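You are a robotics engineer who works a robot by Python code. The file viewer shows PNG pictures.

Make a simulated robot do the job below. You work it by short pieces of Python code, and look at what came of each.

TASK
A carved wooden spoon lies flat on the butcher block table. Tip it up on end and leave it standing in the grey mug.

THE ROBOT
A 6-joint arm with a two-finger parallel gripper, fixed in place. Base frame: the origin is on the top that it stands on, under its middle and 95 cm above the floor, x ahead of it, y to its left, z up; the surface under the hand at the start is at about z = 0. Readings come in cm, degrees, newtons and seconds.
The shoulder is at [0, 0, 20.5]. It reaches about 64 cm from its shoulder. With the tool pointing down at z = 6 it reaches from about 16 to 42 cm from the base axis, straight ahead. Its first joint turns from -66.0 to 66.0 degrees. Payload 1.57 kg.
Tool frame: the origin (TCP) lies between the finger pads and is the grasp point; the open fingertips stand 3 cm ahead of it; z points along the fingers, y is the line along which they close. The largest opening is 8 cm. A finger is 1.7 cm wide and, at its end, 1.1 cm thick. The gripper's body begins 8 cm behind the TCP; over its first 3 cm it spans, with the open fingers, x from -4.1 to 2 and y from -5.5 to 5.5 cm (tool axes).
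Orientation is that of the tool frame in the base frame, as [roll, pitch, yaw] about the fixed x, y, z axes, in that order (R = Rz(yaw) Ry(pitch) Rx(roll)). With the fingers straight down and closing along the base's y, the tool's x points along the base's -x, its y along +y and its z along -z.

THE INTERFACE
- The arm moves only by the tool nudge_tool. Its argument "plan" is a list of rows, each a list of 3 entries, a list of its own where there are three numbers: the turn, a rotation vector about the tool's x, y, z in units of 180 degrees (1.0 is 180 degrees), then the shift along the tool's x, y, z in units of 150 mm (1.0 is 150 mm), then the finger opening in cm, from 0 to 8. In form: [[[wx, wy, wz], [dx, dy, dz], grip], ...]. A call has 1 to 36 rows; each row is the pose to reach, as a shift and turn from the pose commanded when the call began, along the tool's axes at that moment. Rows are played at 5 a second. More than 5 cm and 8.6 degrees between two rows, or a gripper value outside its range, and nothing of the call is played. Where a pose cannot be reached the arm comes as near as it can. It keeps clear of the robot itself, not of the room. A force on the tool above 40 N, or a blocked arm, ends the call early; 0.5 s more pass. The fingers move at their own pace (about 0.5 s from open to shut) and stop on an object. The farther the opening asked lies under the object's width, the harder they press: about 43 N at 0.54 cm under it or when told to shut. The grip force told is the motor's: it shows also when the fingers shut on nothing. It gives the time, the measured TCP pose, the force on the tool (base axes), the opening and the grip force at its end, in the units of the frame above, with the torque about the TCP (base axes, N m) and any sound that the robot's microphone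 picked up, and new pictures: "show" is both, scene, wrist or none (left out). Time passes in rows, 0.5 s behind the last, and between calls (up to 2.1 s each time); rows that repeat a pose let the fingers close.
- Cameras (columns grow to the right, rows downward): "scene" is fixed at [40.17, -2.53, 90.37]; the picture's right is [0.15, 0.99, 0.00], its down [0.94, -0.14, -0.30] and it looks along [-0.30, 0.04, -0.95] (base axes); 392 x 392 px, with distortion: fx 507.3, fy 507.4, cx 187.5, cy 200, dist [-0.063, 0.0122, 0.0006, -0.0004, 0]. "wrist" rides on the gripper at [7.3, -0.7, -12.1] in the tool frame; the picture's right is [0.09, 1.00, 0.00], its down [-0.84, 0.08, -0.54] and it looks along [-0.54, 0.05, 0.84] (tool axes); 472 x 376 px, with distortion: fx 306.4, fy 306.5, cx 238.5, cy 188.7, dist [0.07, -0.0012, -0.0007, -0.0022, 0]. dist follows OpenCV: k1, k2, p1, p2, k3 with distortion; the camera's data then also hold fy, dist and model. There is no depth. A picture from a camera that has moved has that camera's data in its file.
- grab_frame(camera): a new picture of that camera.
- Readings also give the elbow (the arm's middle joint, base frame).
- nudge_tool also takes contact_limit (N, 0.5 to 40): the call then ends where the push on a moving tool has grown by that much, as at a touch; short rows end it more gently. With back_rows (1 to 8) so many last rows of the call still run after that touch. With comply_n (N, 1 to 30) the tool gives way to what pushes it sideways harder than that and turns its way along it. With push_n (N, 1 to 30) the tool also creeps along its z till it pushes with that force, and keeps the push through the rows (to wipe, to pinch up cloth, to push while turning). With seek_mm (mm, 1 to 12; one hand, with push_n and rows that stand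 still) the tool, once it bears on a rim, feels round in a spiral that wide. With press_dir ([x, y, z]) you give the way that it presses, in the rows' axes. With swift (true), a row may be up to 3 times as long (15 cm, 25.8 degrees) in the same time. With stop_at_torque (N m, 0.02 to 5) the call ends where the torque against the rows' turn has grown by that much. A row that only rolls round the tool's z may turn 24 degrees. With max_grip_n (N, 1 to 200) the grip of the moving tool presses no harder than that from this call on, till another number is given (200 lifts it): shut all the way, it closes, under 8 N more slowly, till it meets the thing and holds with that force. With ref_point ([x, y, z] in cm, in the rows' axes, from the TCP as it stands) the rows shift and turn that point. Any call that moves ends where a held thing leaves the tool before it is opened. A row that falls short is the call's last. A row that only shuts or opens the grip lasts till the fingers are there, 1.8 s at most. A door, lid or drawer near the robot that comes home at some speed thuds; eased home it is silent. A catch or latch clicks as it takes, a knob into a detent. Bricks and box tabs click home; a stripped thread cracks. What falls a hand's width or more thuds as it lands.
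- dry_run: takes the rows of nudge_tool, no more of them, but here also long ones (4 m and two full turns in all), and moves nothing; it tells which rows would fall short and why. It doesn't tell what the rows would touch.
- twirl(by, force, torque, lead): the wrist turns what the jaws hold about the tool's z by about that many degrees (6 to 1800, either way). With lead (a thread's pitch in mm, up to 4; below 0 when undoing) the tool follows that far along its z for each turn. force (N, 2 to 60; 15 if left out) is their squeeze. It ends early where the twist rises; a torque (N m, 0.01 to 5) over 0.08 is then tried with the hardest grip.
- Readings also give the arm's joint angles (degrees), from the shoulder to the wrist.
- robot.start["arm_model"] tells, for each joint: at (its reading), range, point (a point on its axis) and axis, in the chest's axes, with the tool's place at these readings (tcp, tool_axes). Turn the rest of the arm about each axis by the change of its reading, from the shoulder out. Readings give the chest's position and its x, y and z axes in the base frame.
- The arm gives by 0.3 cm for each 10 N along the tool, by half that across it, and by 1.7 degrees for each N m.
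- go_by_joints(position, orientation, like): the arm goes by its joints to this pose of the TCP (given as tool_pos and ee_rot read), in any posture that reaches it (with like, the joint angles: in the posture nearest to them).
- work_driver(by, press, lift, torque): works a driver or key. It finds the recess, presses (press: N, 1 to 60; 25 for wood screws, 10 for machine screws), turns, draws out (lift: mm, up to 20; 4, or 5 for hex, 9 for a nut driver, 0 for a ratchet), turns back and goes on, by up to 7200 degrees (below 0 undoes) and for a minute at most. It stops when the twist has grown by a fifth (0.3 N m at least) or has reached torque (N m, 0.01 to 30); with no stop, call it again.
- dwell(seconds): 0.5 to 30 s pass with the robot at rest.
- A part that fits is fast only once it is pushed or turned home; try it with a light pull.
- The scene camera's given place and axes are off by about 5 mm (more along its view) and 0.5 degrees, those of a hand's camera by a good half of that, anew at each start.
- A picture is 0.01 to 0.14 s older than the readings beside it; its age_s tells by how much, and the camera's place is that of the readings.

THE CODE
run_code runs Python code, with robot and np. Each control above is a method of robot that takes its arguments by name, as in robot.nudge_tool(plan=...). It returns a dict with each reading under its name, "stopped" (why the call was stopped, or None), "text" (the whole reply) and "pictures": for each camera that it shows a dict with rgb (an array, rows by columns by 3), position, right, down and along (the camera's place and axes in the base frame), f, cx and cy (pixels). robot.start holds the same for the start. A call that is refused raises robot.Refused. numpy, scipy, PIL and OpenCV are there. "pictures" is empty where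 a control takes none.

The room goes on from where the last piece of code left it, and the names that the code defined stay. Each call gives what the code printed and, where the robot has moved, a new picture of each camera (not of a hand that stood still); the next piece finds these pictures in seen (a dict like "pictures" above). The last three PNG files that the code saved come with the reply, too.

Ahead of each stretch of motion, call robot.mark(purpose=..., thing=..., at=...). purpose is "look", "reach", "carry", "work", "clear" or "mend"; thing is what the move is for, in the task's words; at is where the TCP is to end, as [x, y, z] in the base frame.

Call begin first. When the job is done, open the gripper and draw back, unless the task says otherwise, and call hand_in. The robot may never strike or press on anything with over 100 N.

Request:
begin()

```text
The code runs in /workdir/runs/start0.
time_s: 0.0
tool_pos: [22.66, 3.18, 28.08]
ee_rot: [179.9, 0.1, -180.0]
force: [0.2, 0.6, 0.2]
wrist_torque: [0.02, 0.01, 0.03]
opening: 8.01
grasp_force: 0.0
joint angles: [-18.4, 4.8, 0.0, 72.3, 0.0, 102.7, 18.3]
elbow: [4.07, 1.18, 42.65]
chest position: [-0.01, 0.03, 20.51]
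chest axes: [[1.0, -0.0002, 0.0], [0.0002, 1.0, 0.0], [0.0, 0.0, 1.0]]
at 0 s; pictures: scene, wrist
```

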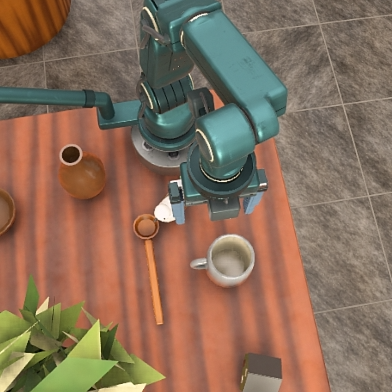

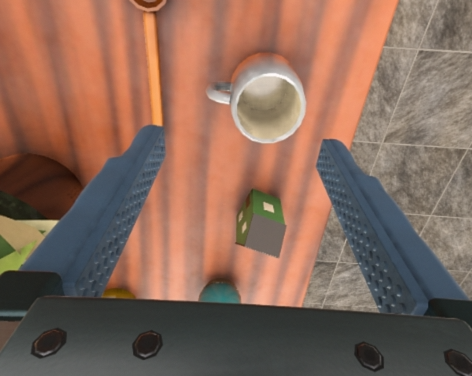

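```python
import numpy as np, cv2
from PIL import Image
s=robot.start
print(s.keys())
print(s['arm_model'])
for k,p in s['pictures'].items():
    print(k,{a:b for a,b in p.items() if a!='rgb'})
    im=Image.fromarray(np.array(p['rgb']).astype(np.uint8)); im.resize((im.width*3,im.height*3),Image.BICUBIC).save(k+'.png')
print(s['text'])
```

```text
dict_keys(['stopped', 'text', 'time_s', 'tool_pos', 'ee_rot', 'force', 'wrist_torque', 'opening', 'grasp_force', 'joint angles', 'elbow', 'chest position', 'chest axes', 'pictures', 'arm_model'])
{'at': [-18.36, 4.78, 0.0, 72.32, 0.01, 102.73, 18.32], 'range': [[-64.0, 64.0], [-84.0, 118.0], [0.0, 0.0], [2.0, 147.0], [-164.0, 164.0], [-115.0, 115.0], [-172.0, 172.0]], 'point': [[0.0, 0.0, -10.5], [0.0, 0.0, 0.0], [0.54, 0.18, 6.78], [4.01, 1.33, 22.41], [9.24, 3.07, 26.07], [22.66, 3.26, 29.0], [22.68, 3.27, 23.1]], 'axis': [[0.0, 0.0, -1.0], [-0.315, 0.9491, 0.0], [0.0, 0.0, 0.0], [-0.315, 0.9491, 0.0], [0.9252, 0.3071, 0.2231], [-0.315, 0.9491, 0.0001], [0.0026, 0.001, -1.0]], 'slides': [False, False, False, False, False, False, False], 'tcp': [22.72, 3.28, 7.61], 'tool_axes': [[-1.0, -0.0007, -0.0026], [-0.0007, 1.0, 0.001], [0.0026, 0.001, -1.0]]}
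scene {'position': array([40.17, -2.53, 90.37]), 'right': array([0.1456, 0.9893, 0.    ]), 'down': array([ 0.9435, -0.1389, -0.3007]), 'along': array([-0.2975,  0.0438, -0.9537]), 'f': 507.3, 'cx': 187.5, 'cy': 200.0, 'fy': 507.4, 'dist': array([-0.063 ,  0.0122,  0.0006, -0.0004,  0.    ]), 'model': 'radial', 'age_s': 0.027}
wrist {'position': array([15.38,  2.54, 40.16]), 'right': array([-9.500e-02,  9.955e-01,  9.000e-04]), 'down': array([0.8343, 0.0791, 0.5456]), 'along': array([ 0.543 ,  0.0526, -0.8381]), 'f': 306.4, 'cx': 238.5, 'cy': 188.7, 'fy': 306.5, 'dist': array([ 0.07  , -0.0012, -0.0007, -0.0022,  0.    ]), 'model': 'radial', 'age_s': 0.017}
time_s: 0.0
tool_pos: [22.66, 3.18, 28.08]
ee_rot: [179.9, 0.1, -180.0]
force: [0.2, 0.6, 0.2]
wrist_torque: [0.02, 0.01, 0.03]
opening: 8.01
grasp_force: 0.0
joint angles: [-18.4, 4.8, 0.0, 72.3, 0.0, 102.7, 18.3]
elbow: [4.07, 1.18, 42.65]
chest position: [-0.01, 0.03, 20.51]
chest axes: [[1.0, -0.0002, 0.0], [0.0002, 1.0, 0.0], [0.0, 0.0, 1.0]]
at 0 s; pictures: scene.png, wrist.png
```

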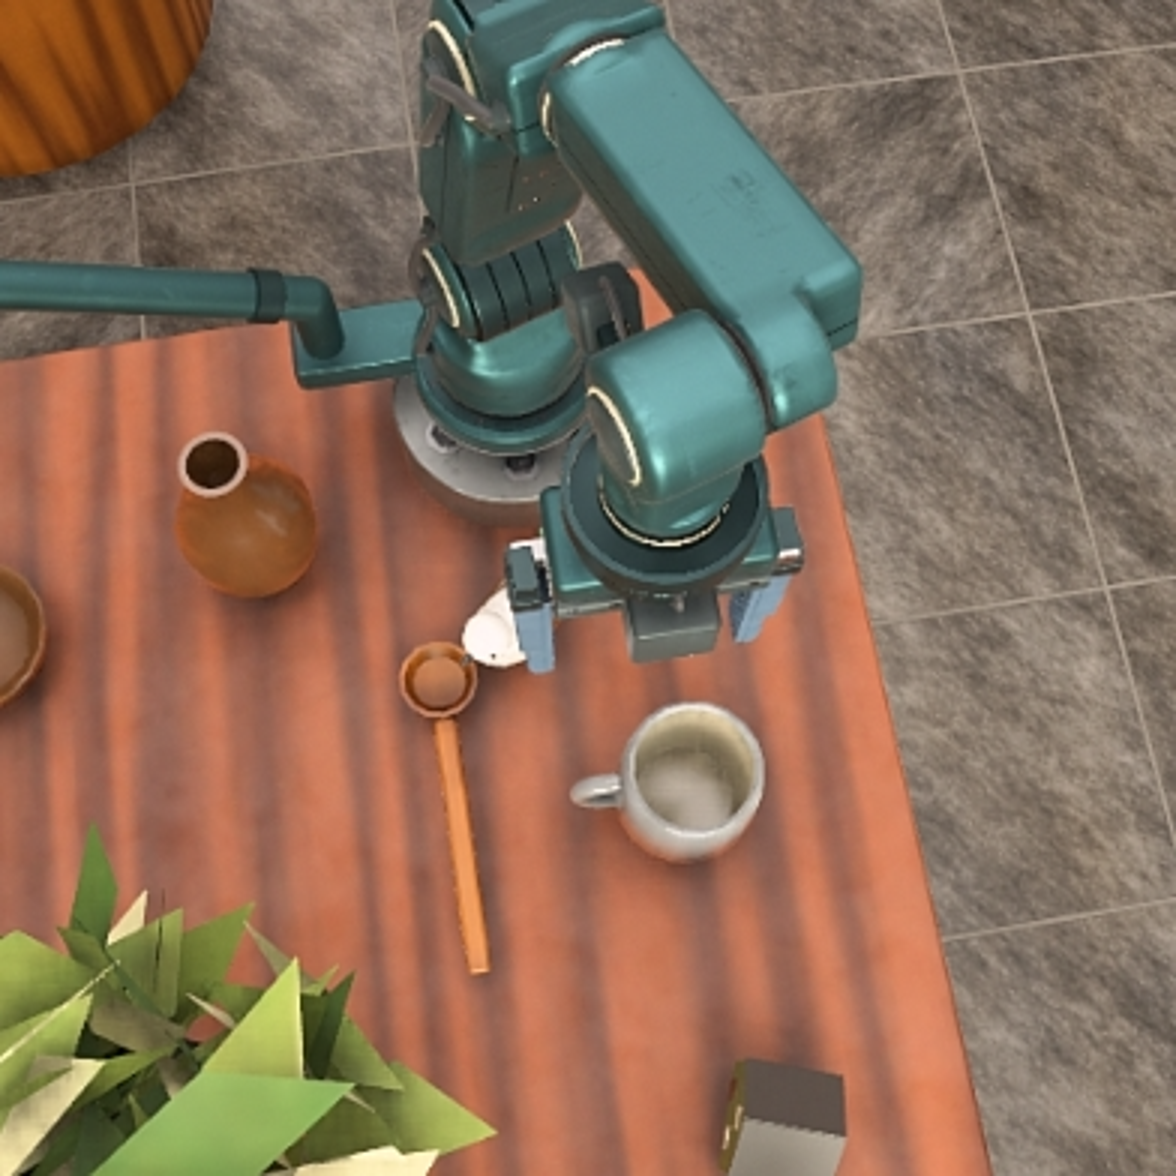

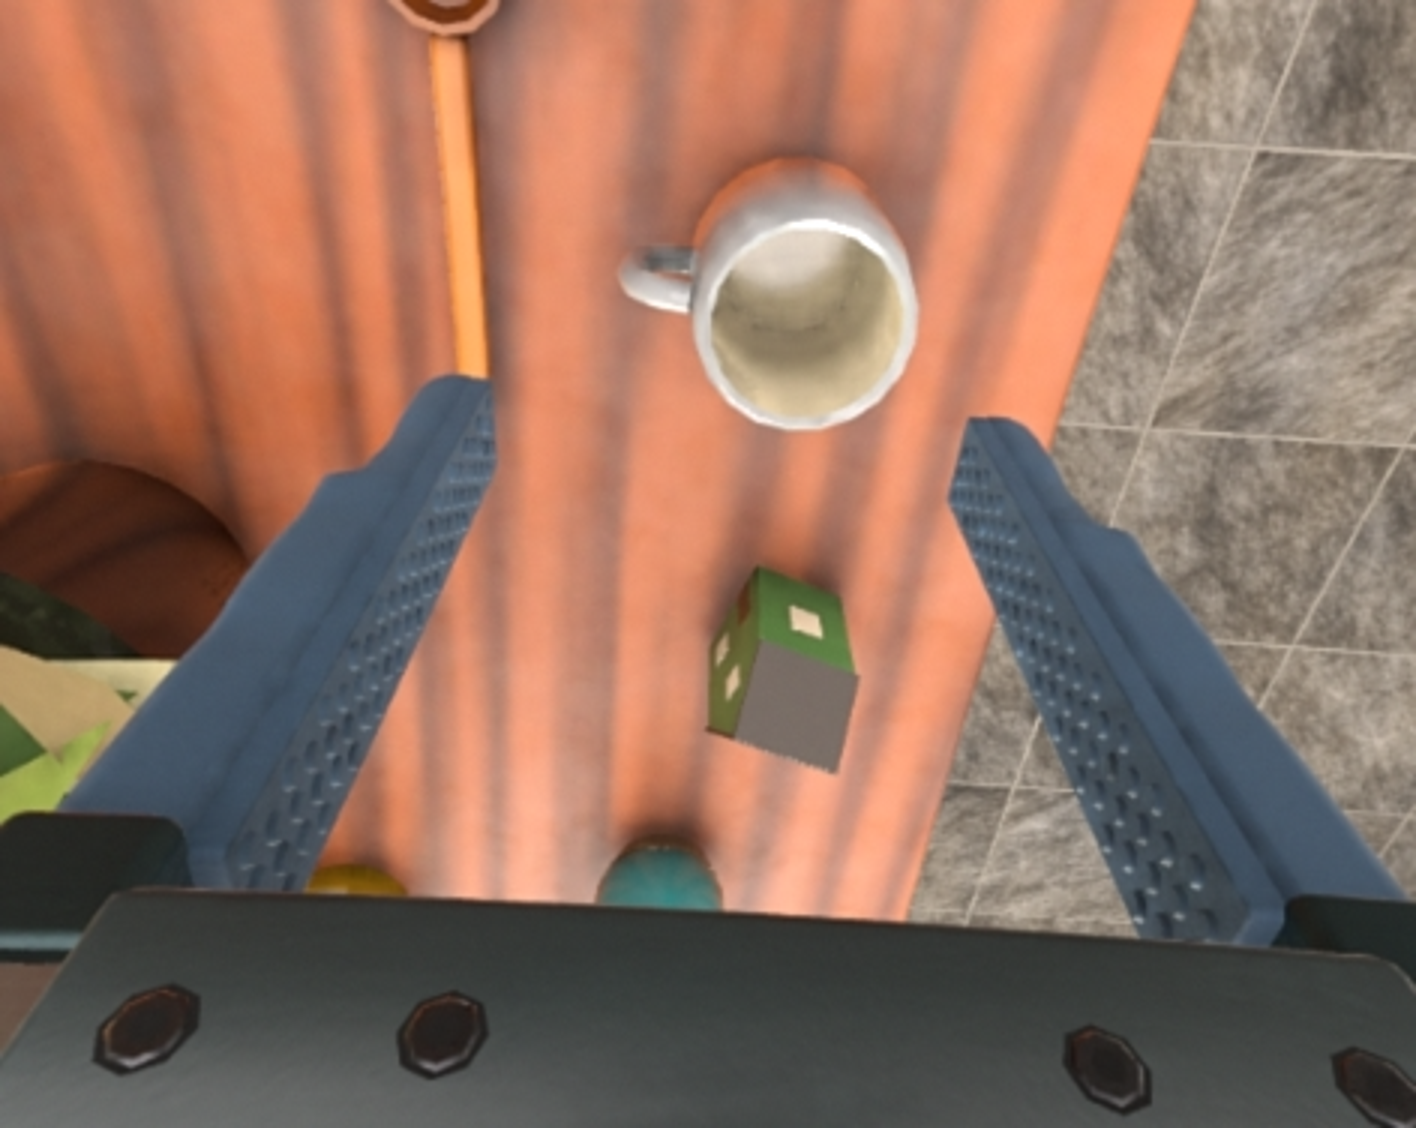

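```python
from scipy.spatial.transform import Rotation as Rot
from scipy.optimize import least_squares
S0=s['pictures']['scene'];W0=s['pictures']['wrist']
def KM(p): return np.array([[p['f'],0,p['cx']],[0,p['fy'],p['cy']],[0,0,1.]])
def RM(p): return np.array([p['right'],p['down'],p['along']])
def ray(p,uv):
    n=cv2.undistortPoints(np.array([[uv]],float),KM(p),np.array(p['dist']))[0,0]
    d=RM(p).T@np.array([n[0],n[1],1]); return np.array(p['position']),d/np.linalg.norm(d)
def atz(p,uv,z):
    o,d=ray(p,uv); return o+d*(z-o[2])/d[2]
def proj(p,X):
    X=np.atleast_2d(X).astype(float); c=(X-p['position'])@RM(p).T
    return cv2.projectPoints(c,np.zeros(3),np.zeros(3),KM(p),np.array(p['dist']))[0][:,0]
def tri(*obs):
    A=np.zeros((3,3));b=np.zeros(3);L=[]
    for p,uv in obs:
        o,d=ray(p,uv);M=np.eye(3)-np.outer(d,d);A+=M;b+=M@o;L.append((M,o))
    X=np.linalg.solve(A,b);return X,[np.linalg.norm(M@(X-o)) for M,o in L]
def crop(p,box,k,name):
    im=Image.fromarray(np.array(p['rgb']).astype(np.uint8)).crop(box); im.resize((im.width*k,im.height*k),Image.BICUBIC).save(name)
u3=lambda x,y:((x+.5)/3-.5,(y+.5)/3-.5)
np.set_printoptions(precision=2,suppress=True)
print('mug rim',tri((S0,u3(693,768)),(W0,u3(806,323))))
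print('neck',tri((S0,u3(446,720)),(W0,u3(449,38))))
print('mug handle',tri((S0,u3(572,795)),(W0,u3(618,275))))
for z in (0,1,2):
  print(z,'tip',atz(S0,u3(480,972),z),'neck',atz(S0,u3(446,720),z),'bowl',atz(S0,u3(438,680),z),atz(S0,u3(433,642),z), atz(W0,u3(449,38),z),atz(W0,u3(472,375),z))
crop(S0,(120,180,200,340),8,'a.png');crop(S0,(180,220,270,300),10,'b.png');crop(W0,(110,0,330,160),6,'c.png')
```

```text
mug rim (array([25.25,  6.66,  9.24]), [np.float64(0.08325639938892858), np.float64(0.08325639938893033)])
neck (array([18.87, -6.52,  1.92]), [np.float64(0.05752108725091745), np.float64(0.05752108725091772)])
mug handle (array([25.18,  0.04,  6.18]), [np.float64(0.11929348047943142), np.float64(0.11929348047943071)])
0 tip [33.59 -6.46  0.  ] neck [18.44 -6.55  0.  ] bowl [15.88 -6.73  0.  ] [13.43 -6.74  0.  ] [19.02 -7.02  0.  ] [32.07 -7.    0.  ]
1 tip [33.67 -6.41  1.  ] neck [18.68 -6.51  1.  ] bowl [16.15 -6.68  1.  ] [13.73 -6.69  1.  ] [18.93 -6.79  1.  ] [31.66 -6.76  1.  ]
2 tip [33.74 -6.37  2.  ] neck [18.92 -6.46  2.  ] bowl [16.42 -6.63  2.  ] [14.02 -6.65  2.  ] [18.84 -6.55  2.  ] [31.24 -6.52  2.  ]
at 0 s; pictures: a.png, b.png, c.png
```

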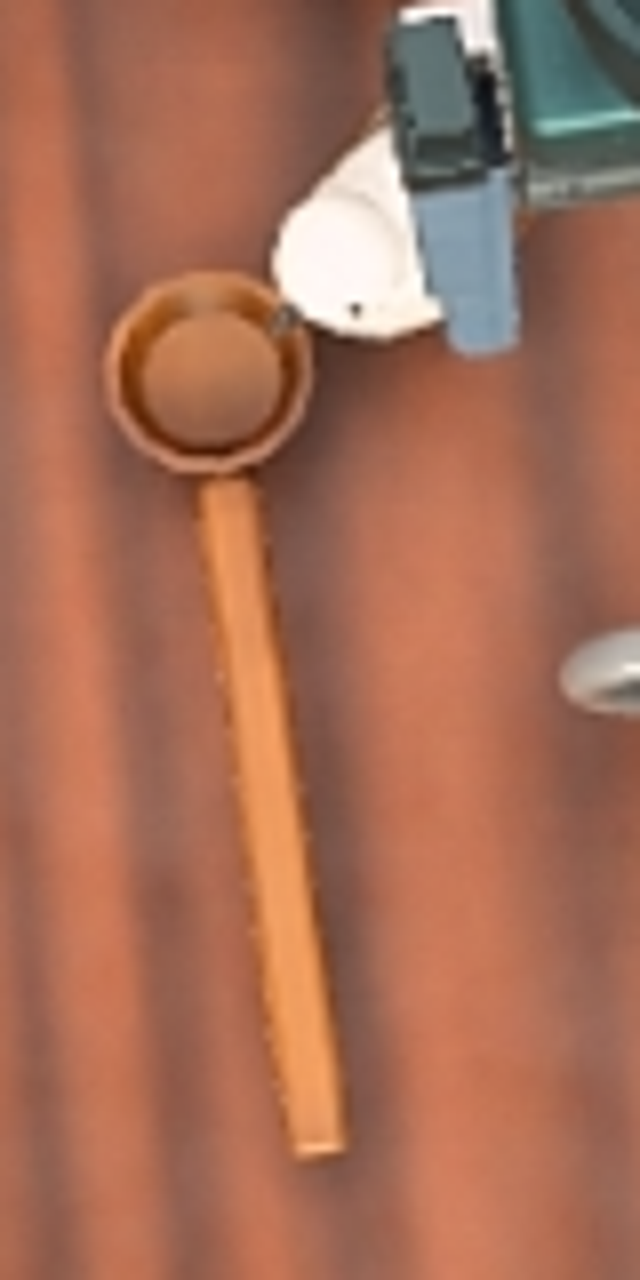

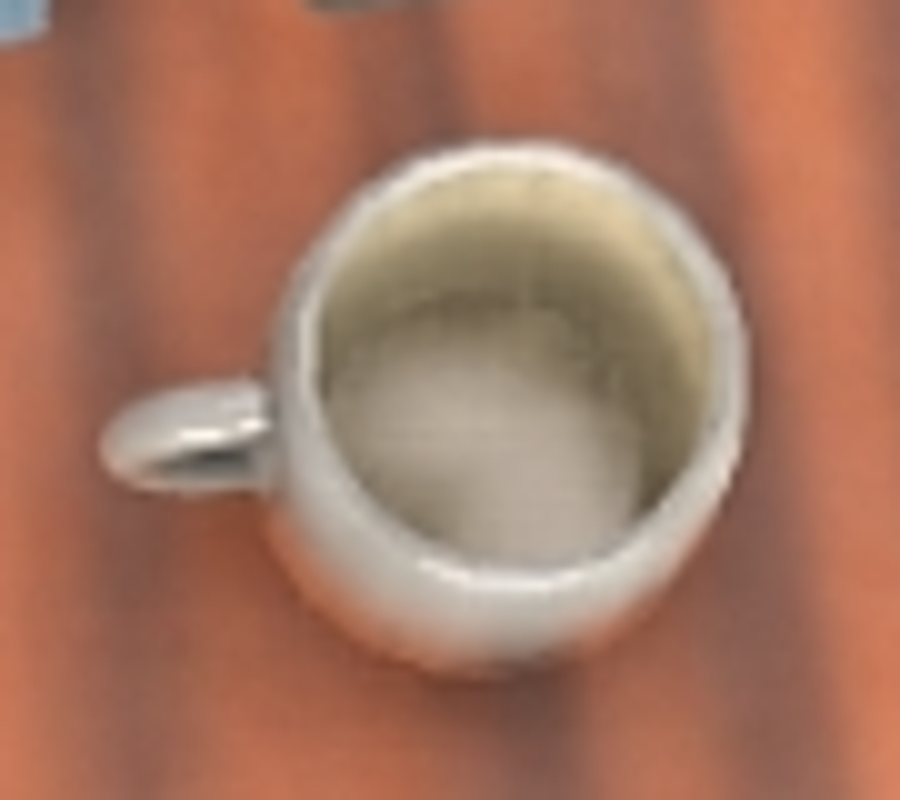

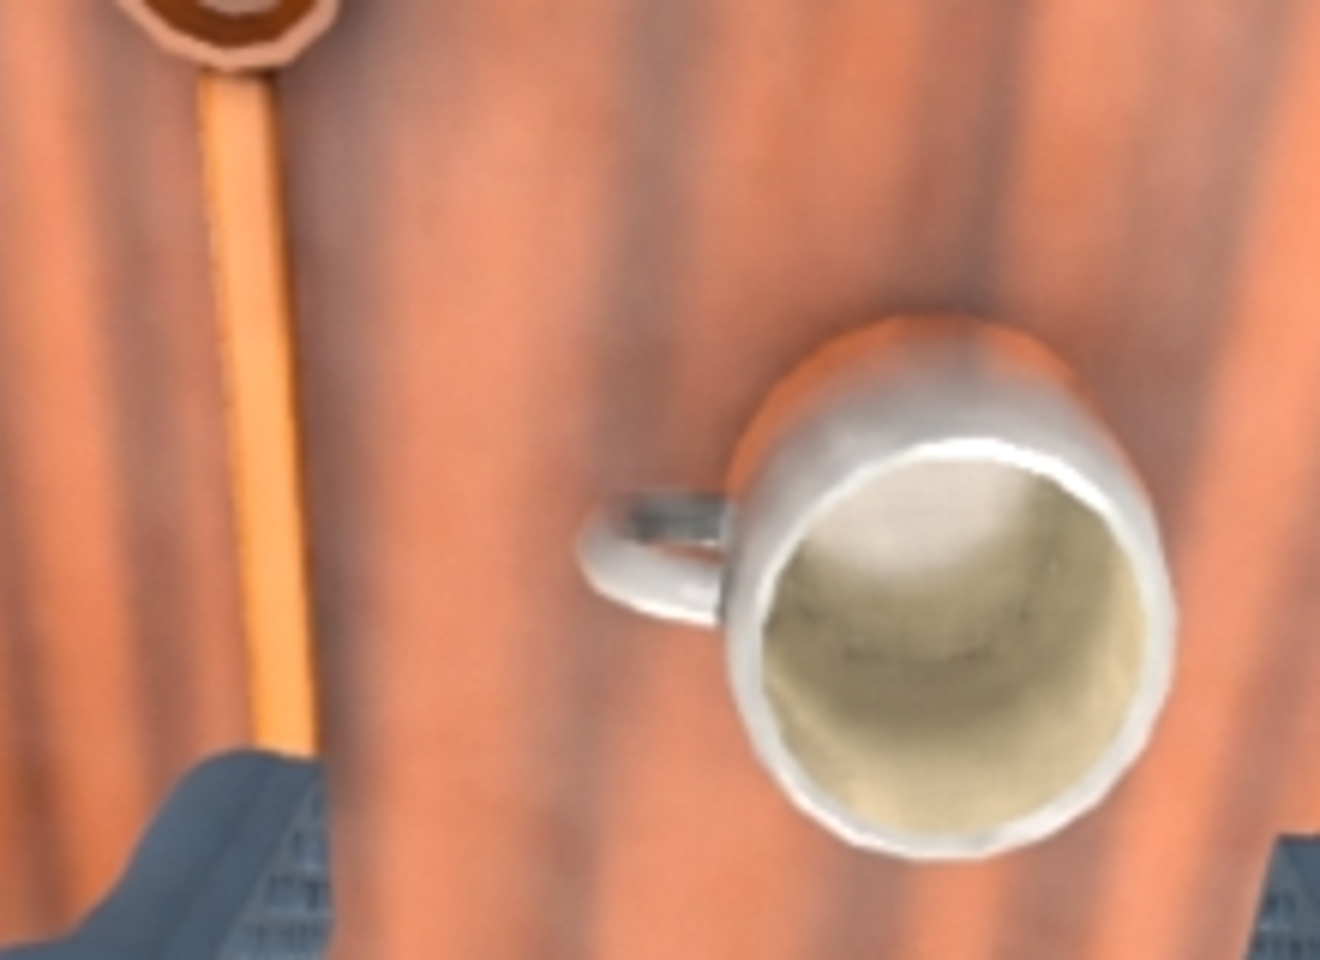

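```python
am=s['arm_model'];q0=np.array(am['at']);AX=np.array(am['axis']);PT=np.array(am['point']);RG=np.array(am['range']);CH=np.array(s['chest position'])
def fk(q,full=False):
    R=np.eye(3);t=np.zeros(3);P=[]
    for i in range(7):
        P.append(R@PT[i]+t+CH)
        if i==2: continue
        Ri=Rot.from_rotvec(AX[i]/np.linalg.norm(AX[i])*np.radians(q[i]-q0[i])).as_matrix()
        t=R@(PT[i]-Ri@PT[i])+t;R=R@Ri
    p=R@np.array(am['tcp'])+t+CH;Rt=R@np.array(am['tool_axes']).T
    return (p,Rt,P) if full else (p,Rt)
idx=[0,1,3,4,5,6]
def ik(p,R,qi):
    def f(x):
        q=np.zeros(7);q[idx]=x;a,b=fk(q);return np.r_[a-p,20*Rot.from_matrix(b@R.T).as_rotvec()]
    r=least_squares(f,np.clip(np.array(qi)[idx],RG[idx,0]+.01,RG[idx,1]-.01),bounds=(RG[idx,0],RG[idx,1]))
    q=np.zeros(7);q[idx]=r.x;return q,np.linalg.norm(r.fun)
RD=np.diag([-1.,1,-1])
def ori(tilt,yaw):  # tilt: fingers swing forward from straight down
    return Rot.from_euler('z',yaw,degrees=True).as_matrix()@Rot.from_euler('y',-tilt,degrees=True).as_matrix()@RD
for a in (0,-10,-20):
    print(a,ik(np.array([27.5,-6.5,3.3]),ori(a,0),q0),ik(np.array([29,-6.5,12]),ori(a,0),q0))
for yaw in (50,60,70,80,90):
  for tl in (60,70):
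    print(yaw,tl,ik(np.array([25.2,6.7,14.5]),ori(tl,yaw),[20,0,0,120,60,80,0]),ik(np.array([25.2,6.7,26]),ori(tl,yaw),[20,0,0,120,60,80,0]))
for n,uv in dict(l1=(495,1133),l2=(355,975),l3=(298,958),l4=(250,905),l5=(95,822),beak=(464,661),vasetop=(213,463)).items():
    print(n,[atz(S0,u3(*uv),z) for z in (5,15,25)])
# mug rim fit
for uv in [(520,170),(710,370),(515,565),(320,365)]:
    print(atz(S0,(180+(uv[0]+.5)/10-.5,220+(uv[1]+.5)/10-.5),9.2))
for uv in [(965,460),(1145,650),(945,835),(762,640)]:
    print(atz(W0,(110+(uv[0]+.5)/6-.5,(uv[1]+.5)/6-.5),9.2))
```

```text
0 (array([  5.12,  32.48,   0.  , 109.16,   0.  ,  38.35,  -5.12]), np.float64(2.7618906355714342e-11)) (array([ 4.86, 23.74,  0.  , 94.06,  0.  , 62.19, -4.86]), np.float64(1.7695745451019758e-11))
-10 (array([ 4.53, 39.89,  0.  , 95.44, -0.96, 54.64, -3.9 ]), np.float64(1.6557919886299367e-12)) (array([ 4.32, 33.1 ,  0.  , 79.35, -0.76, 77.51, -4.09]), np.float64(4.690084666705075e-14))
-20 (array([ 4.06, 48.92,  0.  , 80.03, -1.47, 70.99, -3.34]), np.float64(4.599395032933006e-13)) (array([ 3.9 , 44.05,  0.  , 62.23, -1.33, 93.66, -3.75]), np.float64(8.413983920534181e-14))
50 60 (array([  27.53,   10.25,    0.  ,  137.39,   82.63,   58.5 , -142.22]), np.float64(1.727692598011655e-14)) (array([ 22.69, -13.72,   0.  , 119.25,  63.48,  67.52, -95.5 ]), np.float64(2.106613378276723e-14))
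50 70 (array([  34.91,   21.84,    0.  ,  139.83,   88.27,   69.46, -160.47]), np.float64(8.700349967247808e-12)) (array([  31.45,   -9.95,    0.  ,  126.14,   75.22,   73.96, -112.6 ]), np.float64(8.320830510581034e-14))
60 60 (array([  26.88,   15.57,    0.  ,  128.42,   73.53,   64.39, -139.4 ]), np.float64(2.8407054128647337e-11)) (array([  24.57,   -5.39,    0.  ,  111.72,   62.09,   77.33, -101.72]), np.float64(3.920398634570961e-13))
60 70 (array([  32.86,   25.36,    0.  ,  129.53,   78.7 ,   73.15, -153.73]), np.float64(2.7931309021636957e-14)) (array([  31.33,   -1.17,    0.  ,  117.53,   71.4 ,   82.39, -115.36]), np.float64(1.5370107623299784e-14))
70 60 (array([  25.3 ,   20.87,    0.  ,  119.13,   66.07,   70.63, -137.29]), np.float64(8.86098176633299e-15)) (array([  24.29,    2.52,    0.  ,  103.25,   59.99,   85.78, -105.8 ]), np.float64(3.426502623087251e-13))
70 70 (array([  30.24,   29.52,    0.  ,  119.17,   70.89,   78.14, -148.5 ]), np.float64(1.544854167501483e-11)) (array([  29.72,    6.9 ,    0.  ,  108.05,   67.85,   89.96, -116.68]), np.float64(3.287716433860833e-12))
80 60 (array([  23.07,   26.16,    0.  ,  109.55,   59.89,   77.22, -135.79]), np.float64(1.5370145524506255e-14)) (array([  22.79,   10.07,    0.  ,   93.97,   57.82,   93.7 , -108.55]), np.float64(2.128178922355988e-14))
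80 70 (array([  27.21,   34.08,    0.  ,  108.63,   64.49,   84.04, -144.43]), np.float64(2.5307831064527135e-14)) (array([  27.26,   14.49,    0.  ,   97.85,   64.8 ,   97.34, -117.06]), np.float64(3.444392142883288e-14))
90 60 (array([  20.38,   31.47,    0.  ,   99.68,   54.7 ,   84.14, -134.81]), np.float64(7.524708116836825e-10)) (array([  20.52,   17.37,    0.  ,   83.89,   55.88,  101.54, -110.38]), np.float64(9.658240776375218e-15))
90 70 (array([  23.9 ,   38.95,    0.  ,   97.83,   59.23,   90.65, -141.25]), np.float64(1.1851096441888342e-14)) (array([  24.29,   21.8 ,    0.  ,   86.93,   62.39,  104.85, -116.75]), np.float64(1.2969500128221785e-14))
l1 [array([42.43, -6.55,  5.  ]), array([42.16, -6.08, 15.  ]), array([41.9 , -5.61, 25.  ])]
l2 [array([ 33.14, -13.04,   5.  ]), array([ 33.96, -11.81,  15.  ]), array([ 34.78, -10.58,  25.  ])]
l3 [array([ 31.78, -16.06,   5.  ]), array([ 32.76, -14.47,  15.  ]), array([ 33.75, -12.89,  25.  ])]
l4 [array([ 28.52, -18.42,   5.  ]), array([ 29.89, -16.56,  15.  ]), array([ 31.25, -14.7 ,  25.  ])]
l5 [array([ 22.65, -26.75,   5.  ]), array([ 24.7 , -23.92,  15.  ]), array([ 26.75, -21.08,  25.  ])]
beak [array([16.31, -4.86,  5.  ]), array([19.11, -4.59, 15.  ]), array([21.9 , -4.32, 25.  ])]
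vasetop [array([  1.73, -18.4 ,   5.  ]), array([  6.24, -16.54,  15.  ]), array([ 10.74, -14.68,  25.  ])]
[22.13  7.44  9.2 ]
[25.86  9.92  9.2 ]
[28.52  6.25  9.2 ]
[24.85  3.67  9.2 ]
[22.26  6.33  9.2 ]
[25.03  9.86  9.2 ]
[28.69  6.97  9.2 ]
[25.46  3.34  9.2 ]
at 0 s; pictures: none, as the robot has not moved
```

```python
from scipy.spatial.transform import Slerp
def pose_of(r): return np.array(r['tool_pos'],float),Rot.from_euler('xyz',r['ee_rot'],degrees=True).as_matrix()
def rows_of(base,poses):
    p0,R0=base
    return [[(Rot.from_matrix(R0.T@R).as_rotvec()/np.pi).tolist(),(R0.T@(p-p0)/15).tolist(),float(g)] for p,R,g in poses]
def ease(n): t=np.arange(1,n+1)/n; return t*t*(3-2*t)
def line(a,b,g0,g1,n):
    sl=Slerp([0,1],Rot.from_matrix([a[1],b[1]]))
    return [(a[0]+(b[0]-a[0])*u,sl(u).as_matrix(),g0+(g1-g0)*u) for u in ease(n)]
cur=pose_of(s)
pre=(np.array([28.9,-6.5,11.5]),ori(-10,0))
rows=rows_of(cur,line(cur,pre,8,4,10))
print(robot.dry_run(plan=rows)['text'])
robot.mark(purpose='reach',thing='wooden spoon',at=pre[0].tolist())
r=robot.nudge_tool(plan=rows,show='both');print(r['text'])
W1=r['pictures']['wrist'];S1=r['pictures']['scene']
crop(W1,(0,0,472,376),3,'a.png');crop(S1,(0,100,300,392),4,'b.png')
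```

```text
every row is in reach
time_s: 2.6
tool_pos: [28.91, -6.31, 11.41]
ee_rot: [179.8, -9.9, -179.9]
force: [0.2, -0.6, 0.0]
wrist_torque: [-0.02, 0.03, 0.0]
opening: 4.08
grasp_force: 0.0
joint angles: [4.3, 33.2, 0.0, 80.6, -0.6, 76.1, -4.1]
elbow: [14.36, -0.85, 38.24]
joints allow a turn about the tool's z of: [170.0, -160.0]
chest position: [-0.01, 0.03, 20.51]
chest axes: [[1.0, 0.0, 0.0], [0.0, 1.0, 0.0], [0.0, 0.0, 1.0]]
at 3 s; pictures: scene, wrist, a.png, b.png
```

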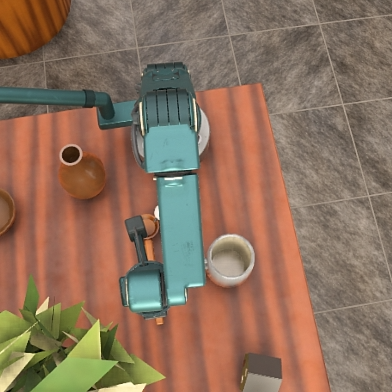

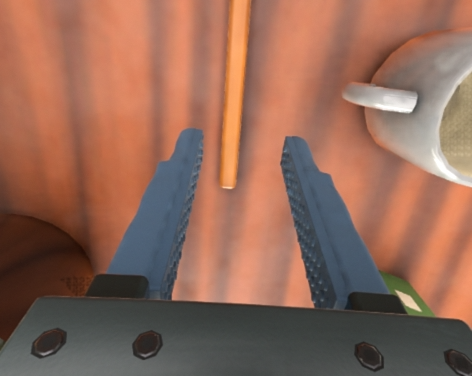

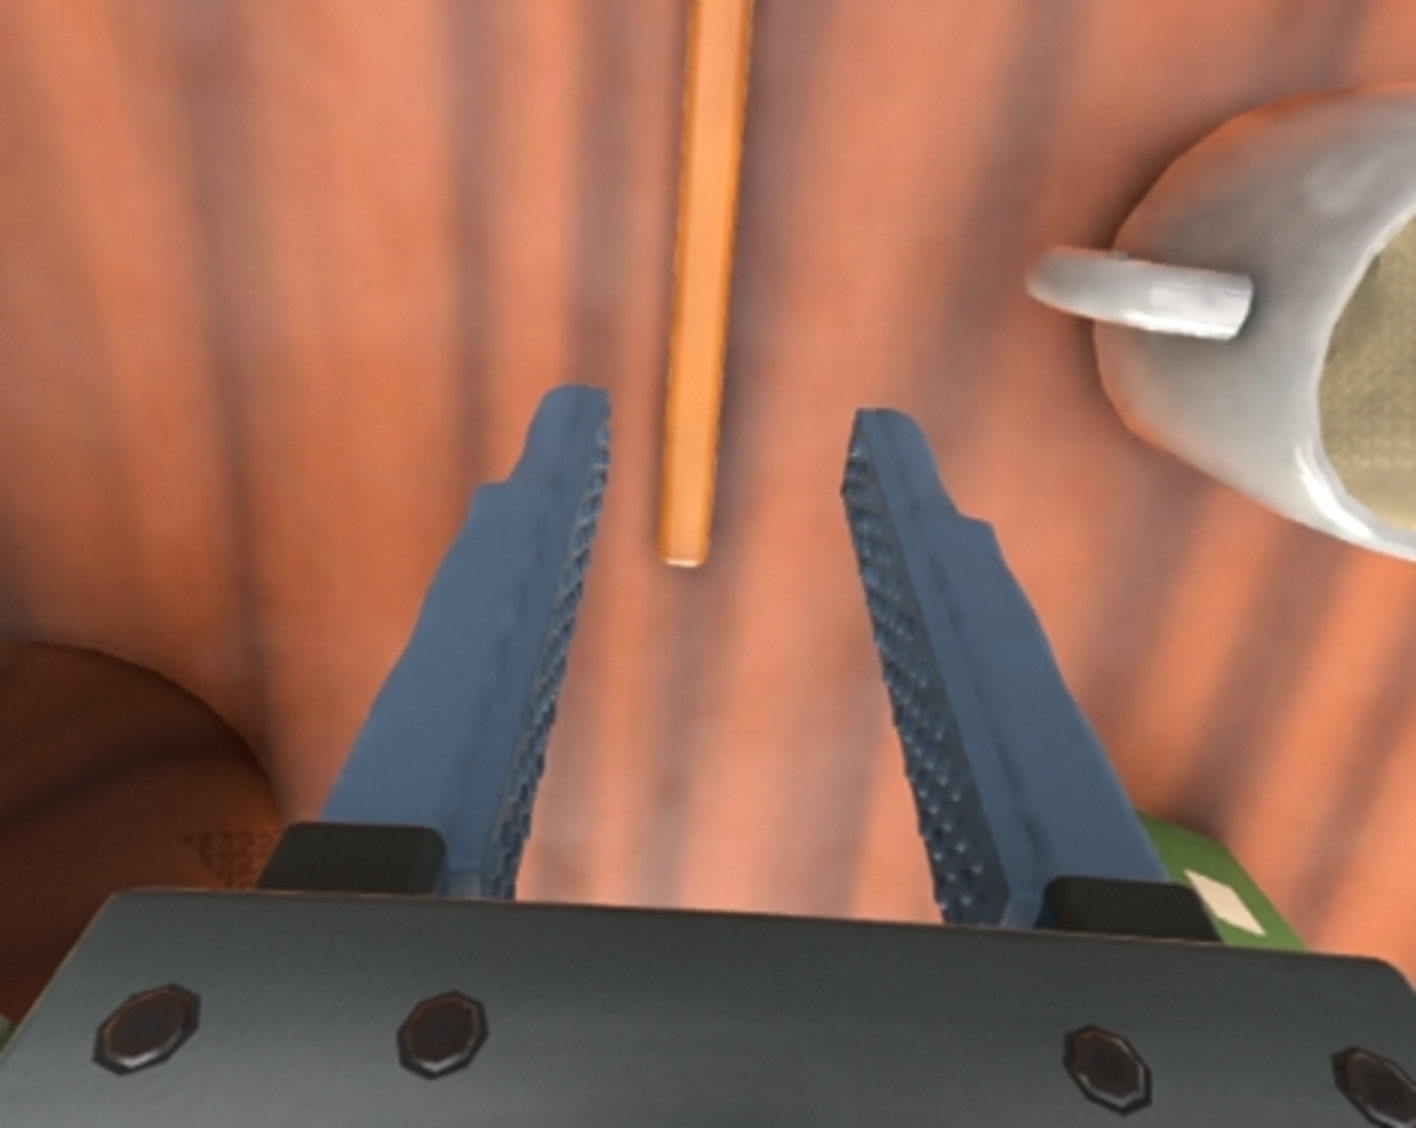

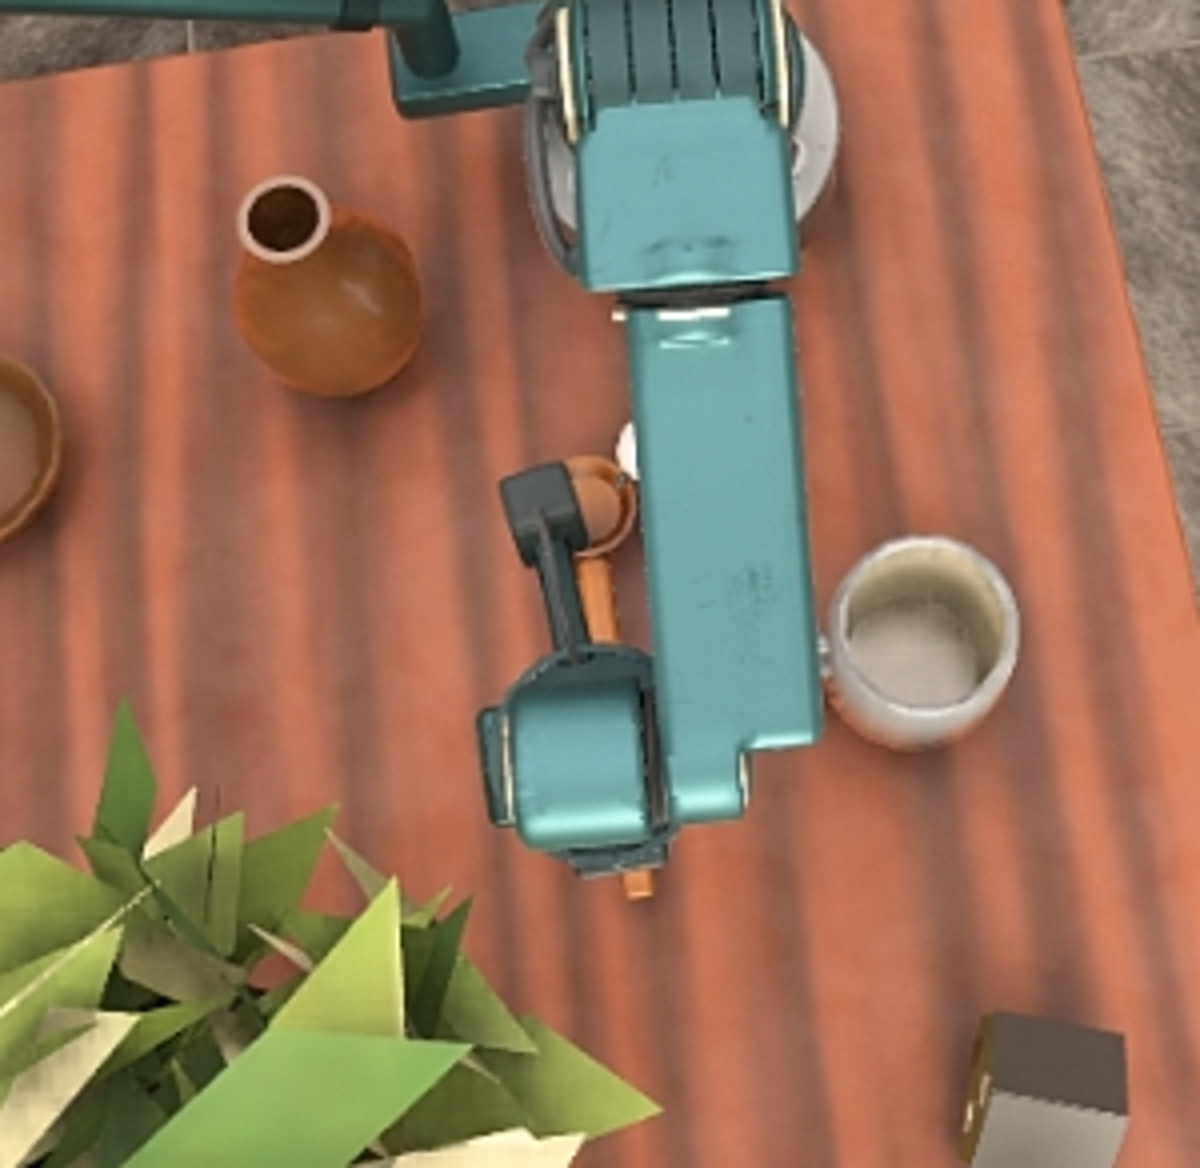

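```python
print('tip',tri((S0,u3(480,972)),(W1,u3(683,565))))
def plane(p,a,b):
    o,d1=ray(p,a);_,d2=ray(p,b);n=np.cross(d1,d2);return o,n/np.linalg.norm(n)
o,n=plane(W0,u3(449,45),u3(472,370))
for uv in [(722,5),(710,190),(697,380),(684,550)]:
    o1,d=ray(W1,u3(*uv));print(o1+d*((o-o1)@n)/(d@n),atz(W1,u3(*uv),1))
print(atz(W1,u3(688,5),1.2),atz(W1,u3(756,5),1.2),atz(W1,u3(659,550),1.2),atz(W1,u3(712,550),1.2))
p,R=pose_of(r)
print(proj(W1,[p+R@np.array(v) for v in [(0.85,-2.04,3),(0.85,2.04,3),(-.85,-2.04,3),(-.85,2.04,3)]])*3)
print(tri((S0,u3(572,795)),(W0,u3(618,275)),(W1,u3(1026,277))))
crop(W1,(170,100,310,210),8,'a.png')
```

```text
tip (array([33.7 , -6.61,  1.13]), [np.float64(0.20641445859019175), np.float64(0.2064144585901926)])
[20.46 -6.96  0.33] [20.55 -6.96  1.  ]
[24.19 -6.9   0.49] [24.19 -6.91  1.  ]
[28.7  -6.85  0.64] [28.63 -6.85  1.  ]
[33.46 -6.81  0.67] [33.33 -6.82  1.  ]
[20.65 -7.7   1.2 ] [20.51 -6.24  1.2 ] [33.31 -7.51  1.2 ] [33.19 -6.06  1.2 ]
[[616.23 398.41]
 [846.68 418.55]
 [613.3  484.59]
 [831.17 502.53]]
(array([25.21, -0.13,  5.15]), [np.float64(0.3689390733504908), np.float64(0.2246663301026839), np.float64(0.3175667399590712)])
at 3 s; pictures: a.png
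```

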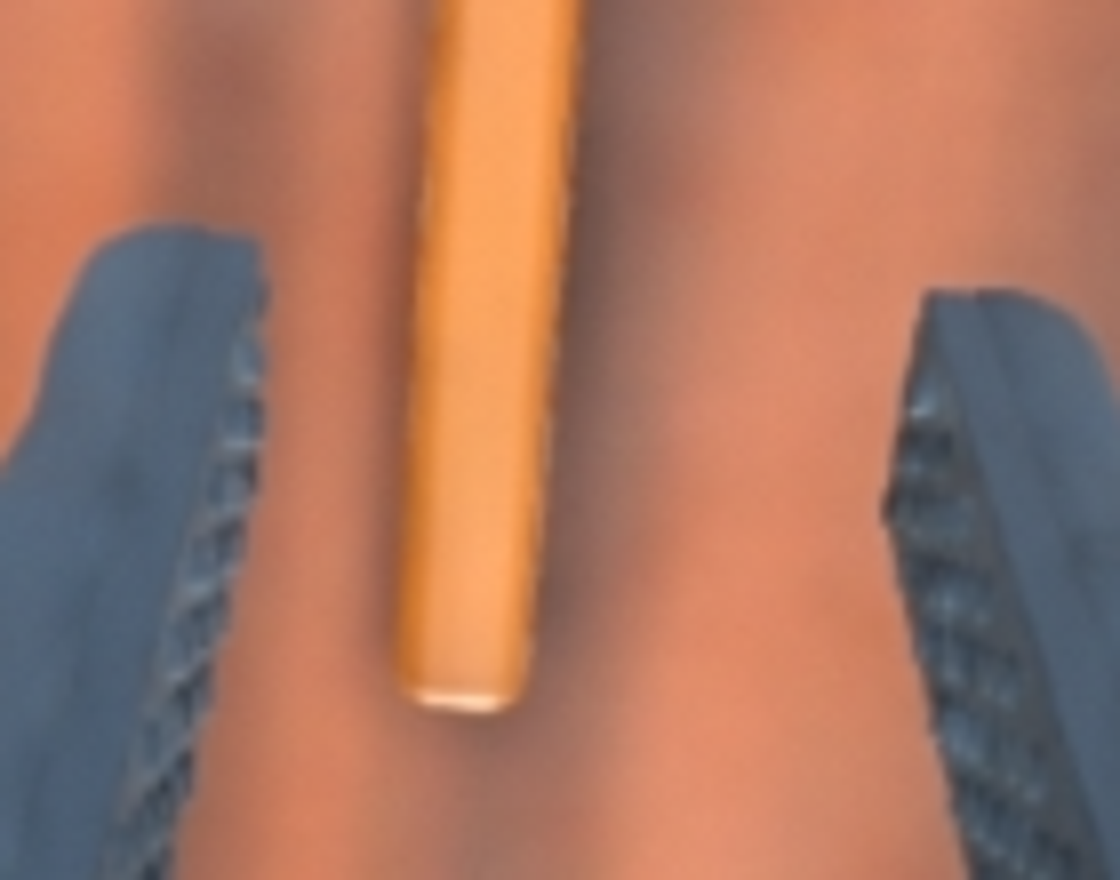

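```python
cur=pose_of(r)
gp=(np.array([27.5,-6.78,3.25]),ori(-10,0.5))
robot.mark(purpose='reach',thing='wooden spoon',at=gp[0].tolist())
r=robot.nudge_tool(plan=rows_of(cur,line(cur,gp,4,3.2,10)),contact_limit=5,show='both');print(r['text'])
W2=r['pictures']['wrist']
crop(W2,(140,0,350,260),5,'a.png')
```

```text
time_s: 6.6
tool_pos: [27.82, -6.93, 4.41]
ee_rot: [-179.6, -10.0, -179.5]
force: [0.6, -1.2, 0.6]
wrist_torque: [-0.03, -0.01, -0.01]
opening: 3.19
grasp_force: 0.2
joint angles: [4.8, 38.8, 0.0, 93.7, -1.5, 57.4, -4.3]
elbow: [15.75, -1.18, 36.81]
joints allow a turn about the tool's z of: [170.0, -160.0]
chest position: [-0.01, 0.03, 20.51]
chest axes: [[1.0, 0.0, 0.0], [0.0, 1.0, 0.0], [0.0, 0.0, 1.0]]
stopped in row 10: the force on the tool changed by as much as was asked; the commanded pose now lies on the row's line, as far along as the tool got
at 7 s; pictures: scene, wrist, a.png
```

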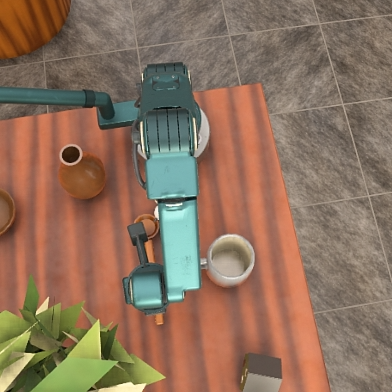

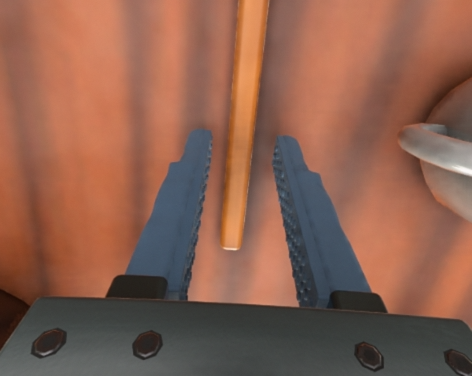

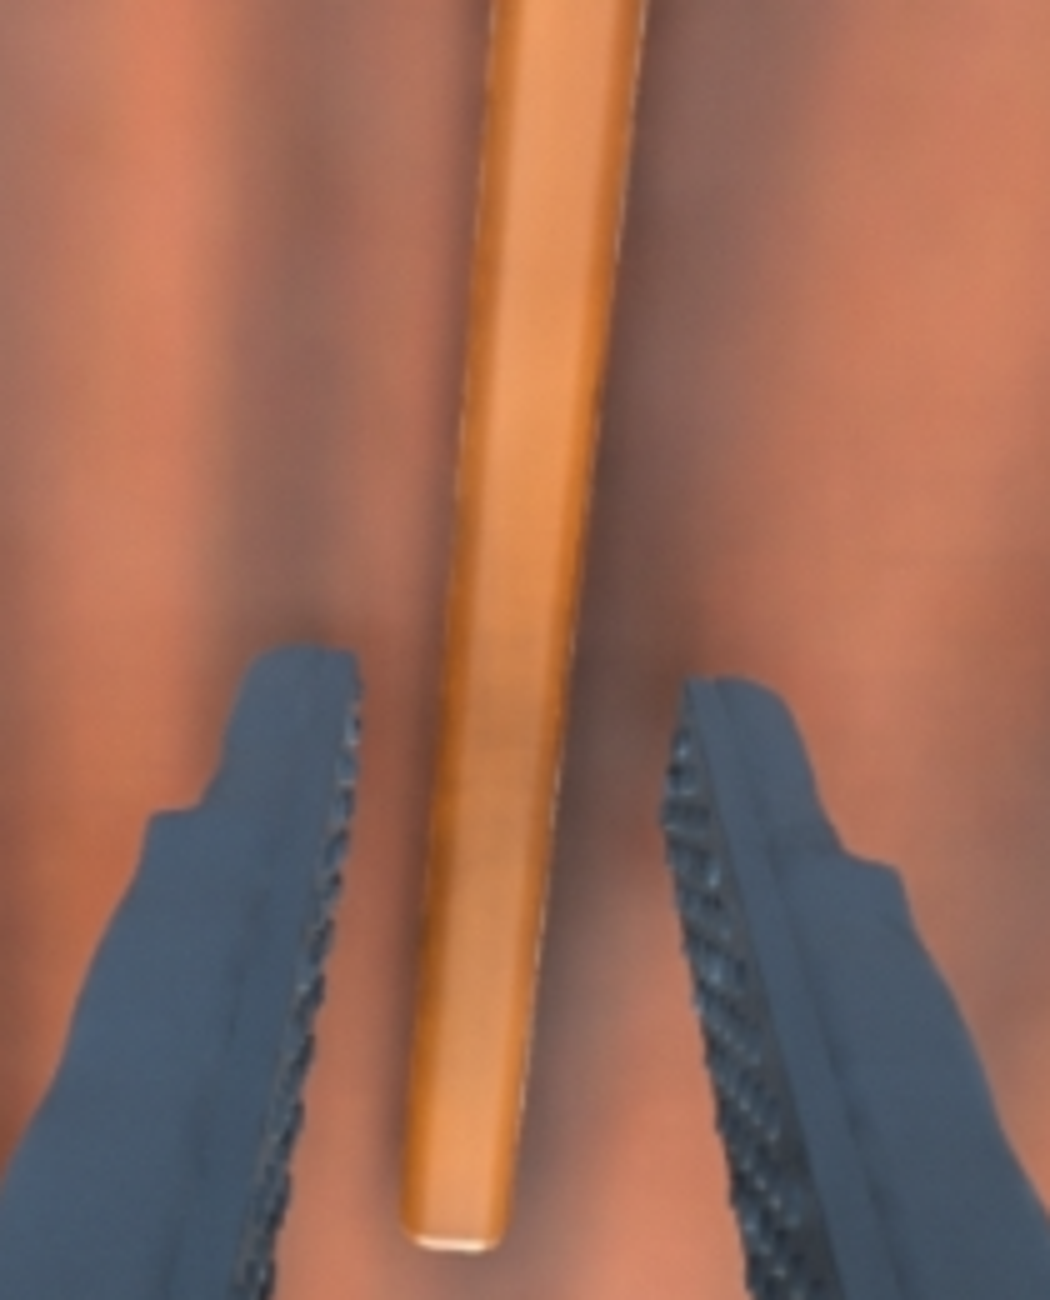

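```python
tip2=(140+(455+.5)/5-.5,(1245+.5)/5-.5);tip1=(170+(460+.5)/8-.5,100+(702+.5)/8-.5)
print('tip',tri((W1,tip1),(W2,tip2)),tri((S0,u3(480,970)),(W2,tip2)))
def edges(p,row,c0,c1):
    im=np.array(p['rgb']).astype(float);a=im[row-1:row+2,c0:c1].mean(0)
    v=(a[:,1]-a[:,2])/(a[:,0]+1)
    th=(np.median(np.r_[v[:6],v[-6:]])+v.max())/2
    i=np.where(v>th)[0];l,h=i[0],i[-1]
    return c0+l-(v[l]-th)/(v[l]-v[l-1]),c0+h+(v[h]-th)/(v[h]-v[h+1])
for nm,p,rs in (('W0',W0,[(30,132,170),(70,134,172),(110,138,176)]),('W1',W1,[(10,215,265),(60,212,262),(120,210,258),(170,207,255)]),('W2',W2,[(10,225,282),(60,220,275),(110,216,270),(170,215,266),(230,210,260)])):
    for row,c0,c1 in rs:
        l,h=edges(p,row,c0,c1)
        print(nm,row,round(h-l,2),[(round(np.linalg.norm(atz(p,(l,row),z)-atz(p,(h,row),z)),3),atz(p,((l+h)/2,row),z)) for z in (0.5,1.5)])
S2=r['pictures']['scene']
crop(S2,(80,180,280,380),6,'a.png');crop(W2,(0,0,472,376),3,'b.png')
# table height by plane sweep of the wood grain
def samp(p,X):
    uv=proj(p,X).astype(np.float32);g=cv2.GaussianBlur(np.array(p['rgb']).astype(np.float32),(0,0),1)
    return cv2.remap(g[...,0],uv[:,0].reshape(-1,1),uv[:,1].reshape(-1,1),cv2.INTER_LINEAR).ravel()
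xs,ys=np.meshgrid(np.arange(22,29,.2),np.arange(-19,-11,.1))
for z in np.arange(-1,2.6,.25):
    X=np.c_[xs.ravel(),ys.ravel(),np.full(xs.size,z)]
    a,b,c=samp(W0,X),samp(W1,X),samp(W2,X)
    print(z,np.round([np.corrcoef(a,b)[0,1],np.corrcoef(a,c)[0,1],np.corrcoef(b,c)[0,1]],4).tolist())
```

```text
tip (array([33.45, -6.85,  1.65]), [np.float64(0.005944230843262964), np.float64(0.005944230843264233)]) (array([33.61, -6.6 ,  1.37]), [np.float64(0.22454104283294918), np.float64(0.2245410428329488)])
W0 30 14.28 [(np.float64(1.603), array([20.67, -6.94,  0.5 ])), (np.float64(1.563), array([20.53, -6.7 ,  1.5 ]))]
W0 70 13.01 [(np.float64(1.567), array([24.9 , -6.85,  0.5 ])), (np.float64(1.528), array([24.66, -6.62,  1.5 ]))]
W0 110 12.0 [(np.float64(1.557), array([29.85, -6.85,  0.5 ])), (np.float64(1.517), array([29.48, -6.61,  1.5 ]))]
W1 10 20.89 [(np.float64(1.407), array([20.97, -7.01,  0.5 ])), (np.float64(1.349), array([21.09, -7.02,  1.5 ]))]
W1 60 19.84 [(np.float64(1.425), array([24.  , -6.94,  0.5 ])), (np.float64(1.366), array([24.  , -6.96,  1.5 ]))]
W1 120 18.0 [(np.float64(1.399), array([28.25, -6.92,  0.5 ])), (np.float64(1.341), array([28.07, -6.93,  1.5 ]))]
W1 170 16.7 [(np.float64(1.389), array([32.37, -6.89,  0.5 ])), (np.float64(1.331), array([32.02, -6.9 ,  1.5 ]))]
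W2 10 29.05 [(np.float64(1.376), array([20.75, -6.95,  0.5 ])), (np.float64(1.295), array([20.88, -6.99,  1.5 ]))]
W2 60 28.31 [(np.float64(1.431), array([22.89, -6.94,  0.5 ])), (np.float64(1.347), array([22.89, -6.97,  1.5 ]))]
W2 110 25.9 [(np.float64(1.398), array([25.34, -6.89,  0.5 ])), (np.float64(1.316), array([25.19, -6.94,  1.5 ]))]
W2 170 23.93 [(np.float64(1.401), array([28.78, -6.91,  0.5 ])), (np.float64(1.318), array([28.43, -6.95,  1.5 ]))]
W2 230 21.82 [(np.float64(1.387), array([32.83, -6.88,  0.5 ])), (np.float64(1.305), array([32.24, -6.92,  1.5 ]))]
-1.0 [0.9867, 0.9469, 0.9802]
-0.75 [0.9862, 0.9539, 0.9836]
-0.5 [0.9836, 0.9586, 0.9849]
-0.25 [0.9785, 0.9158, 0.9422]
0.0 [0.9706, 0.8492, 0.8795]
0.25 [0.9601, 0.7793, 0.8172]
0.5 [0.9471, 0.7103, 0.7584]
0.75 [0.9316, 0.6471, 0.7058]
1.0 [0.9141, 0.5901, 0.6585]
1.25 [0.8945, 0.5389, 0.6166]
1.5 [0.873, 0.4905, 0.5788]
1.75 [0.8497, 0.4426, 0.5454]
2.0 [0.8146, 0.397, 0.5221]
2.25 [0.7555, 0.3538, 0.4963]
2.5 [0.7021, 0.3148, 0.4704]
at 7 s; pictures: a.png, b.png
```

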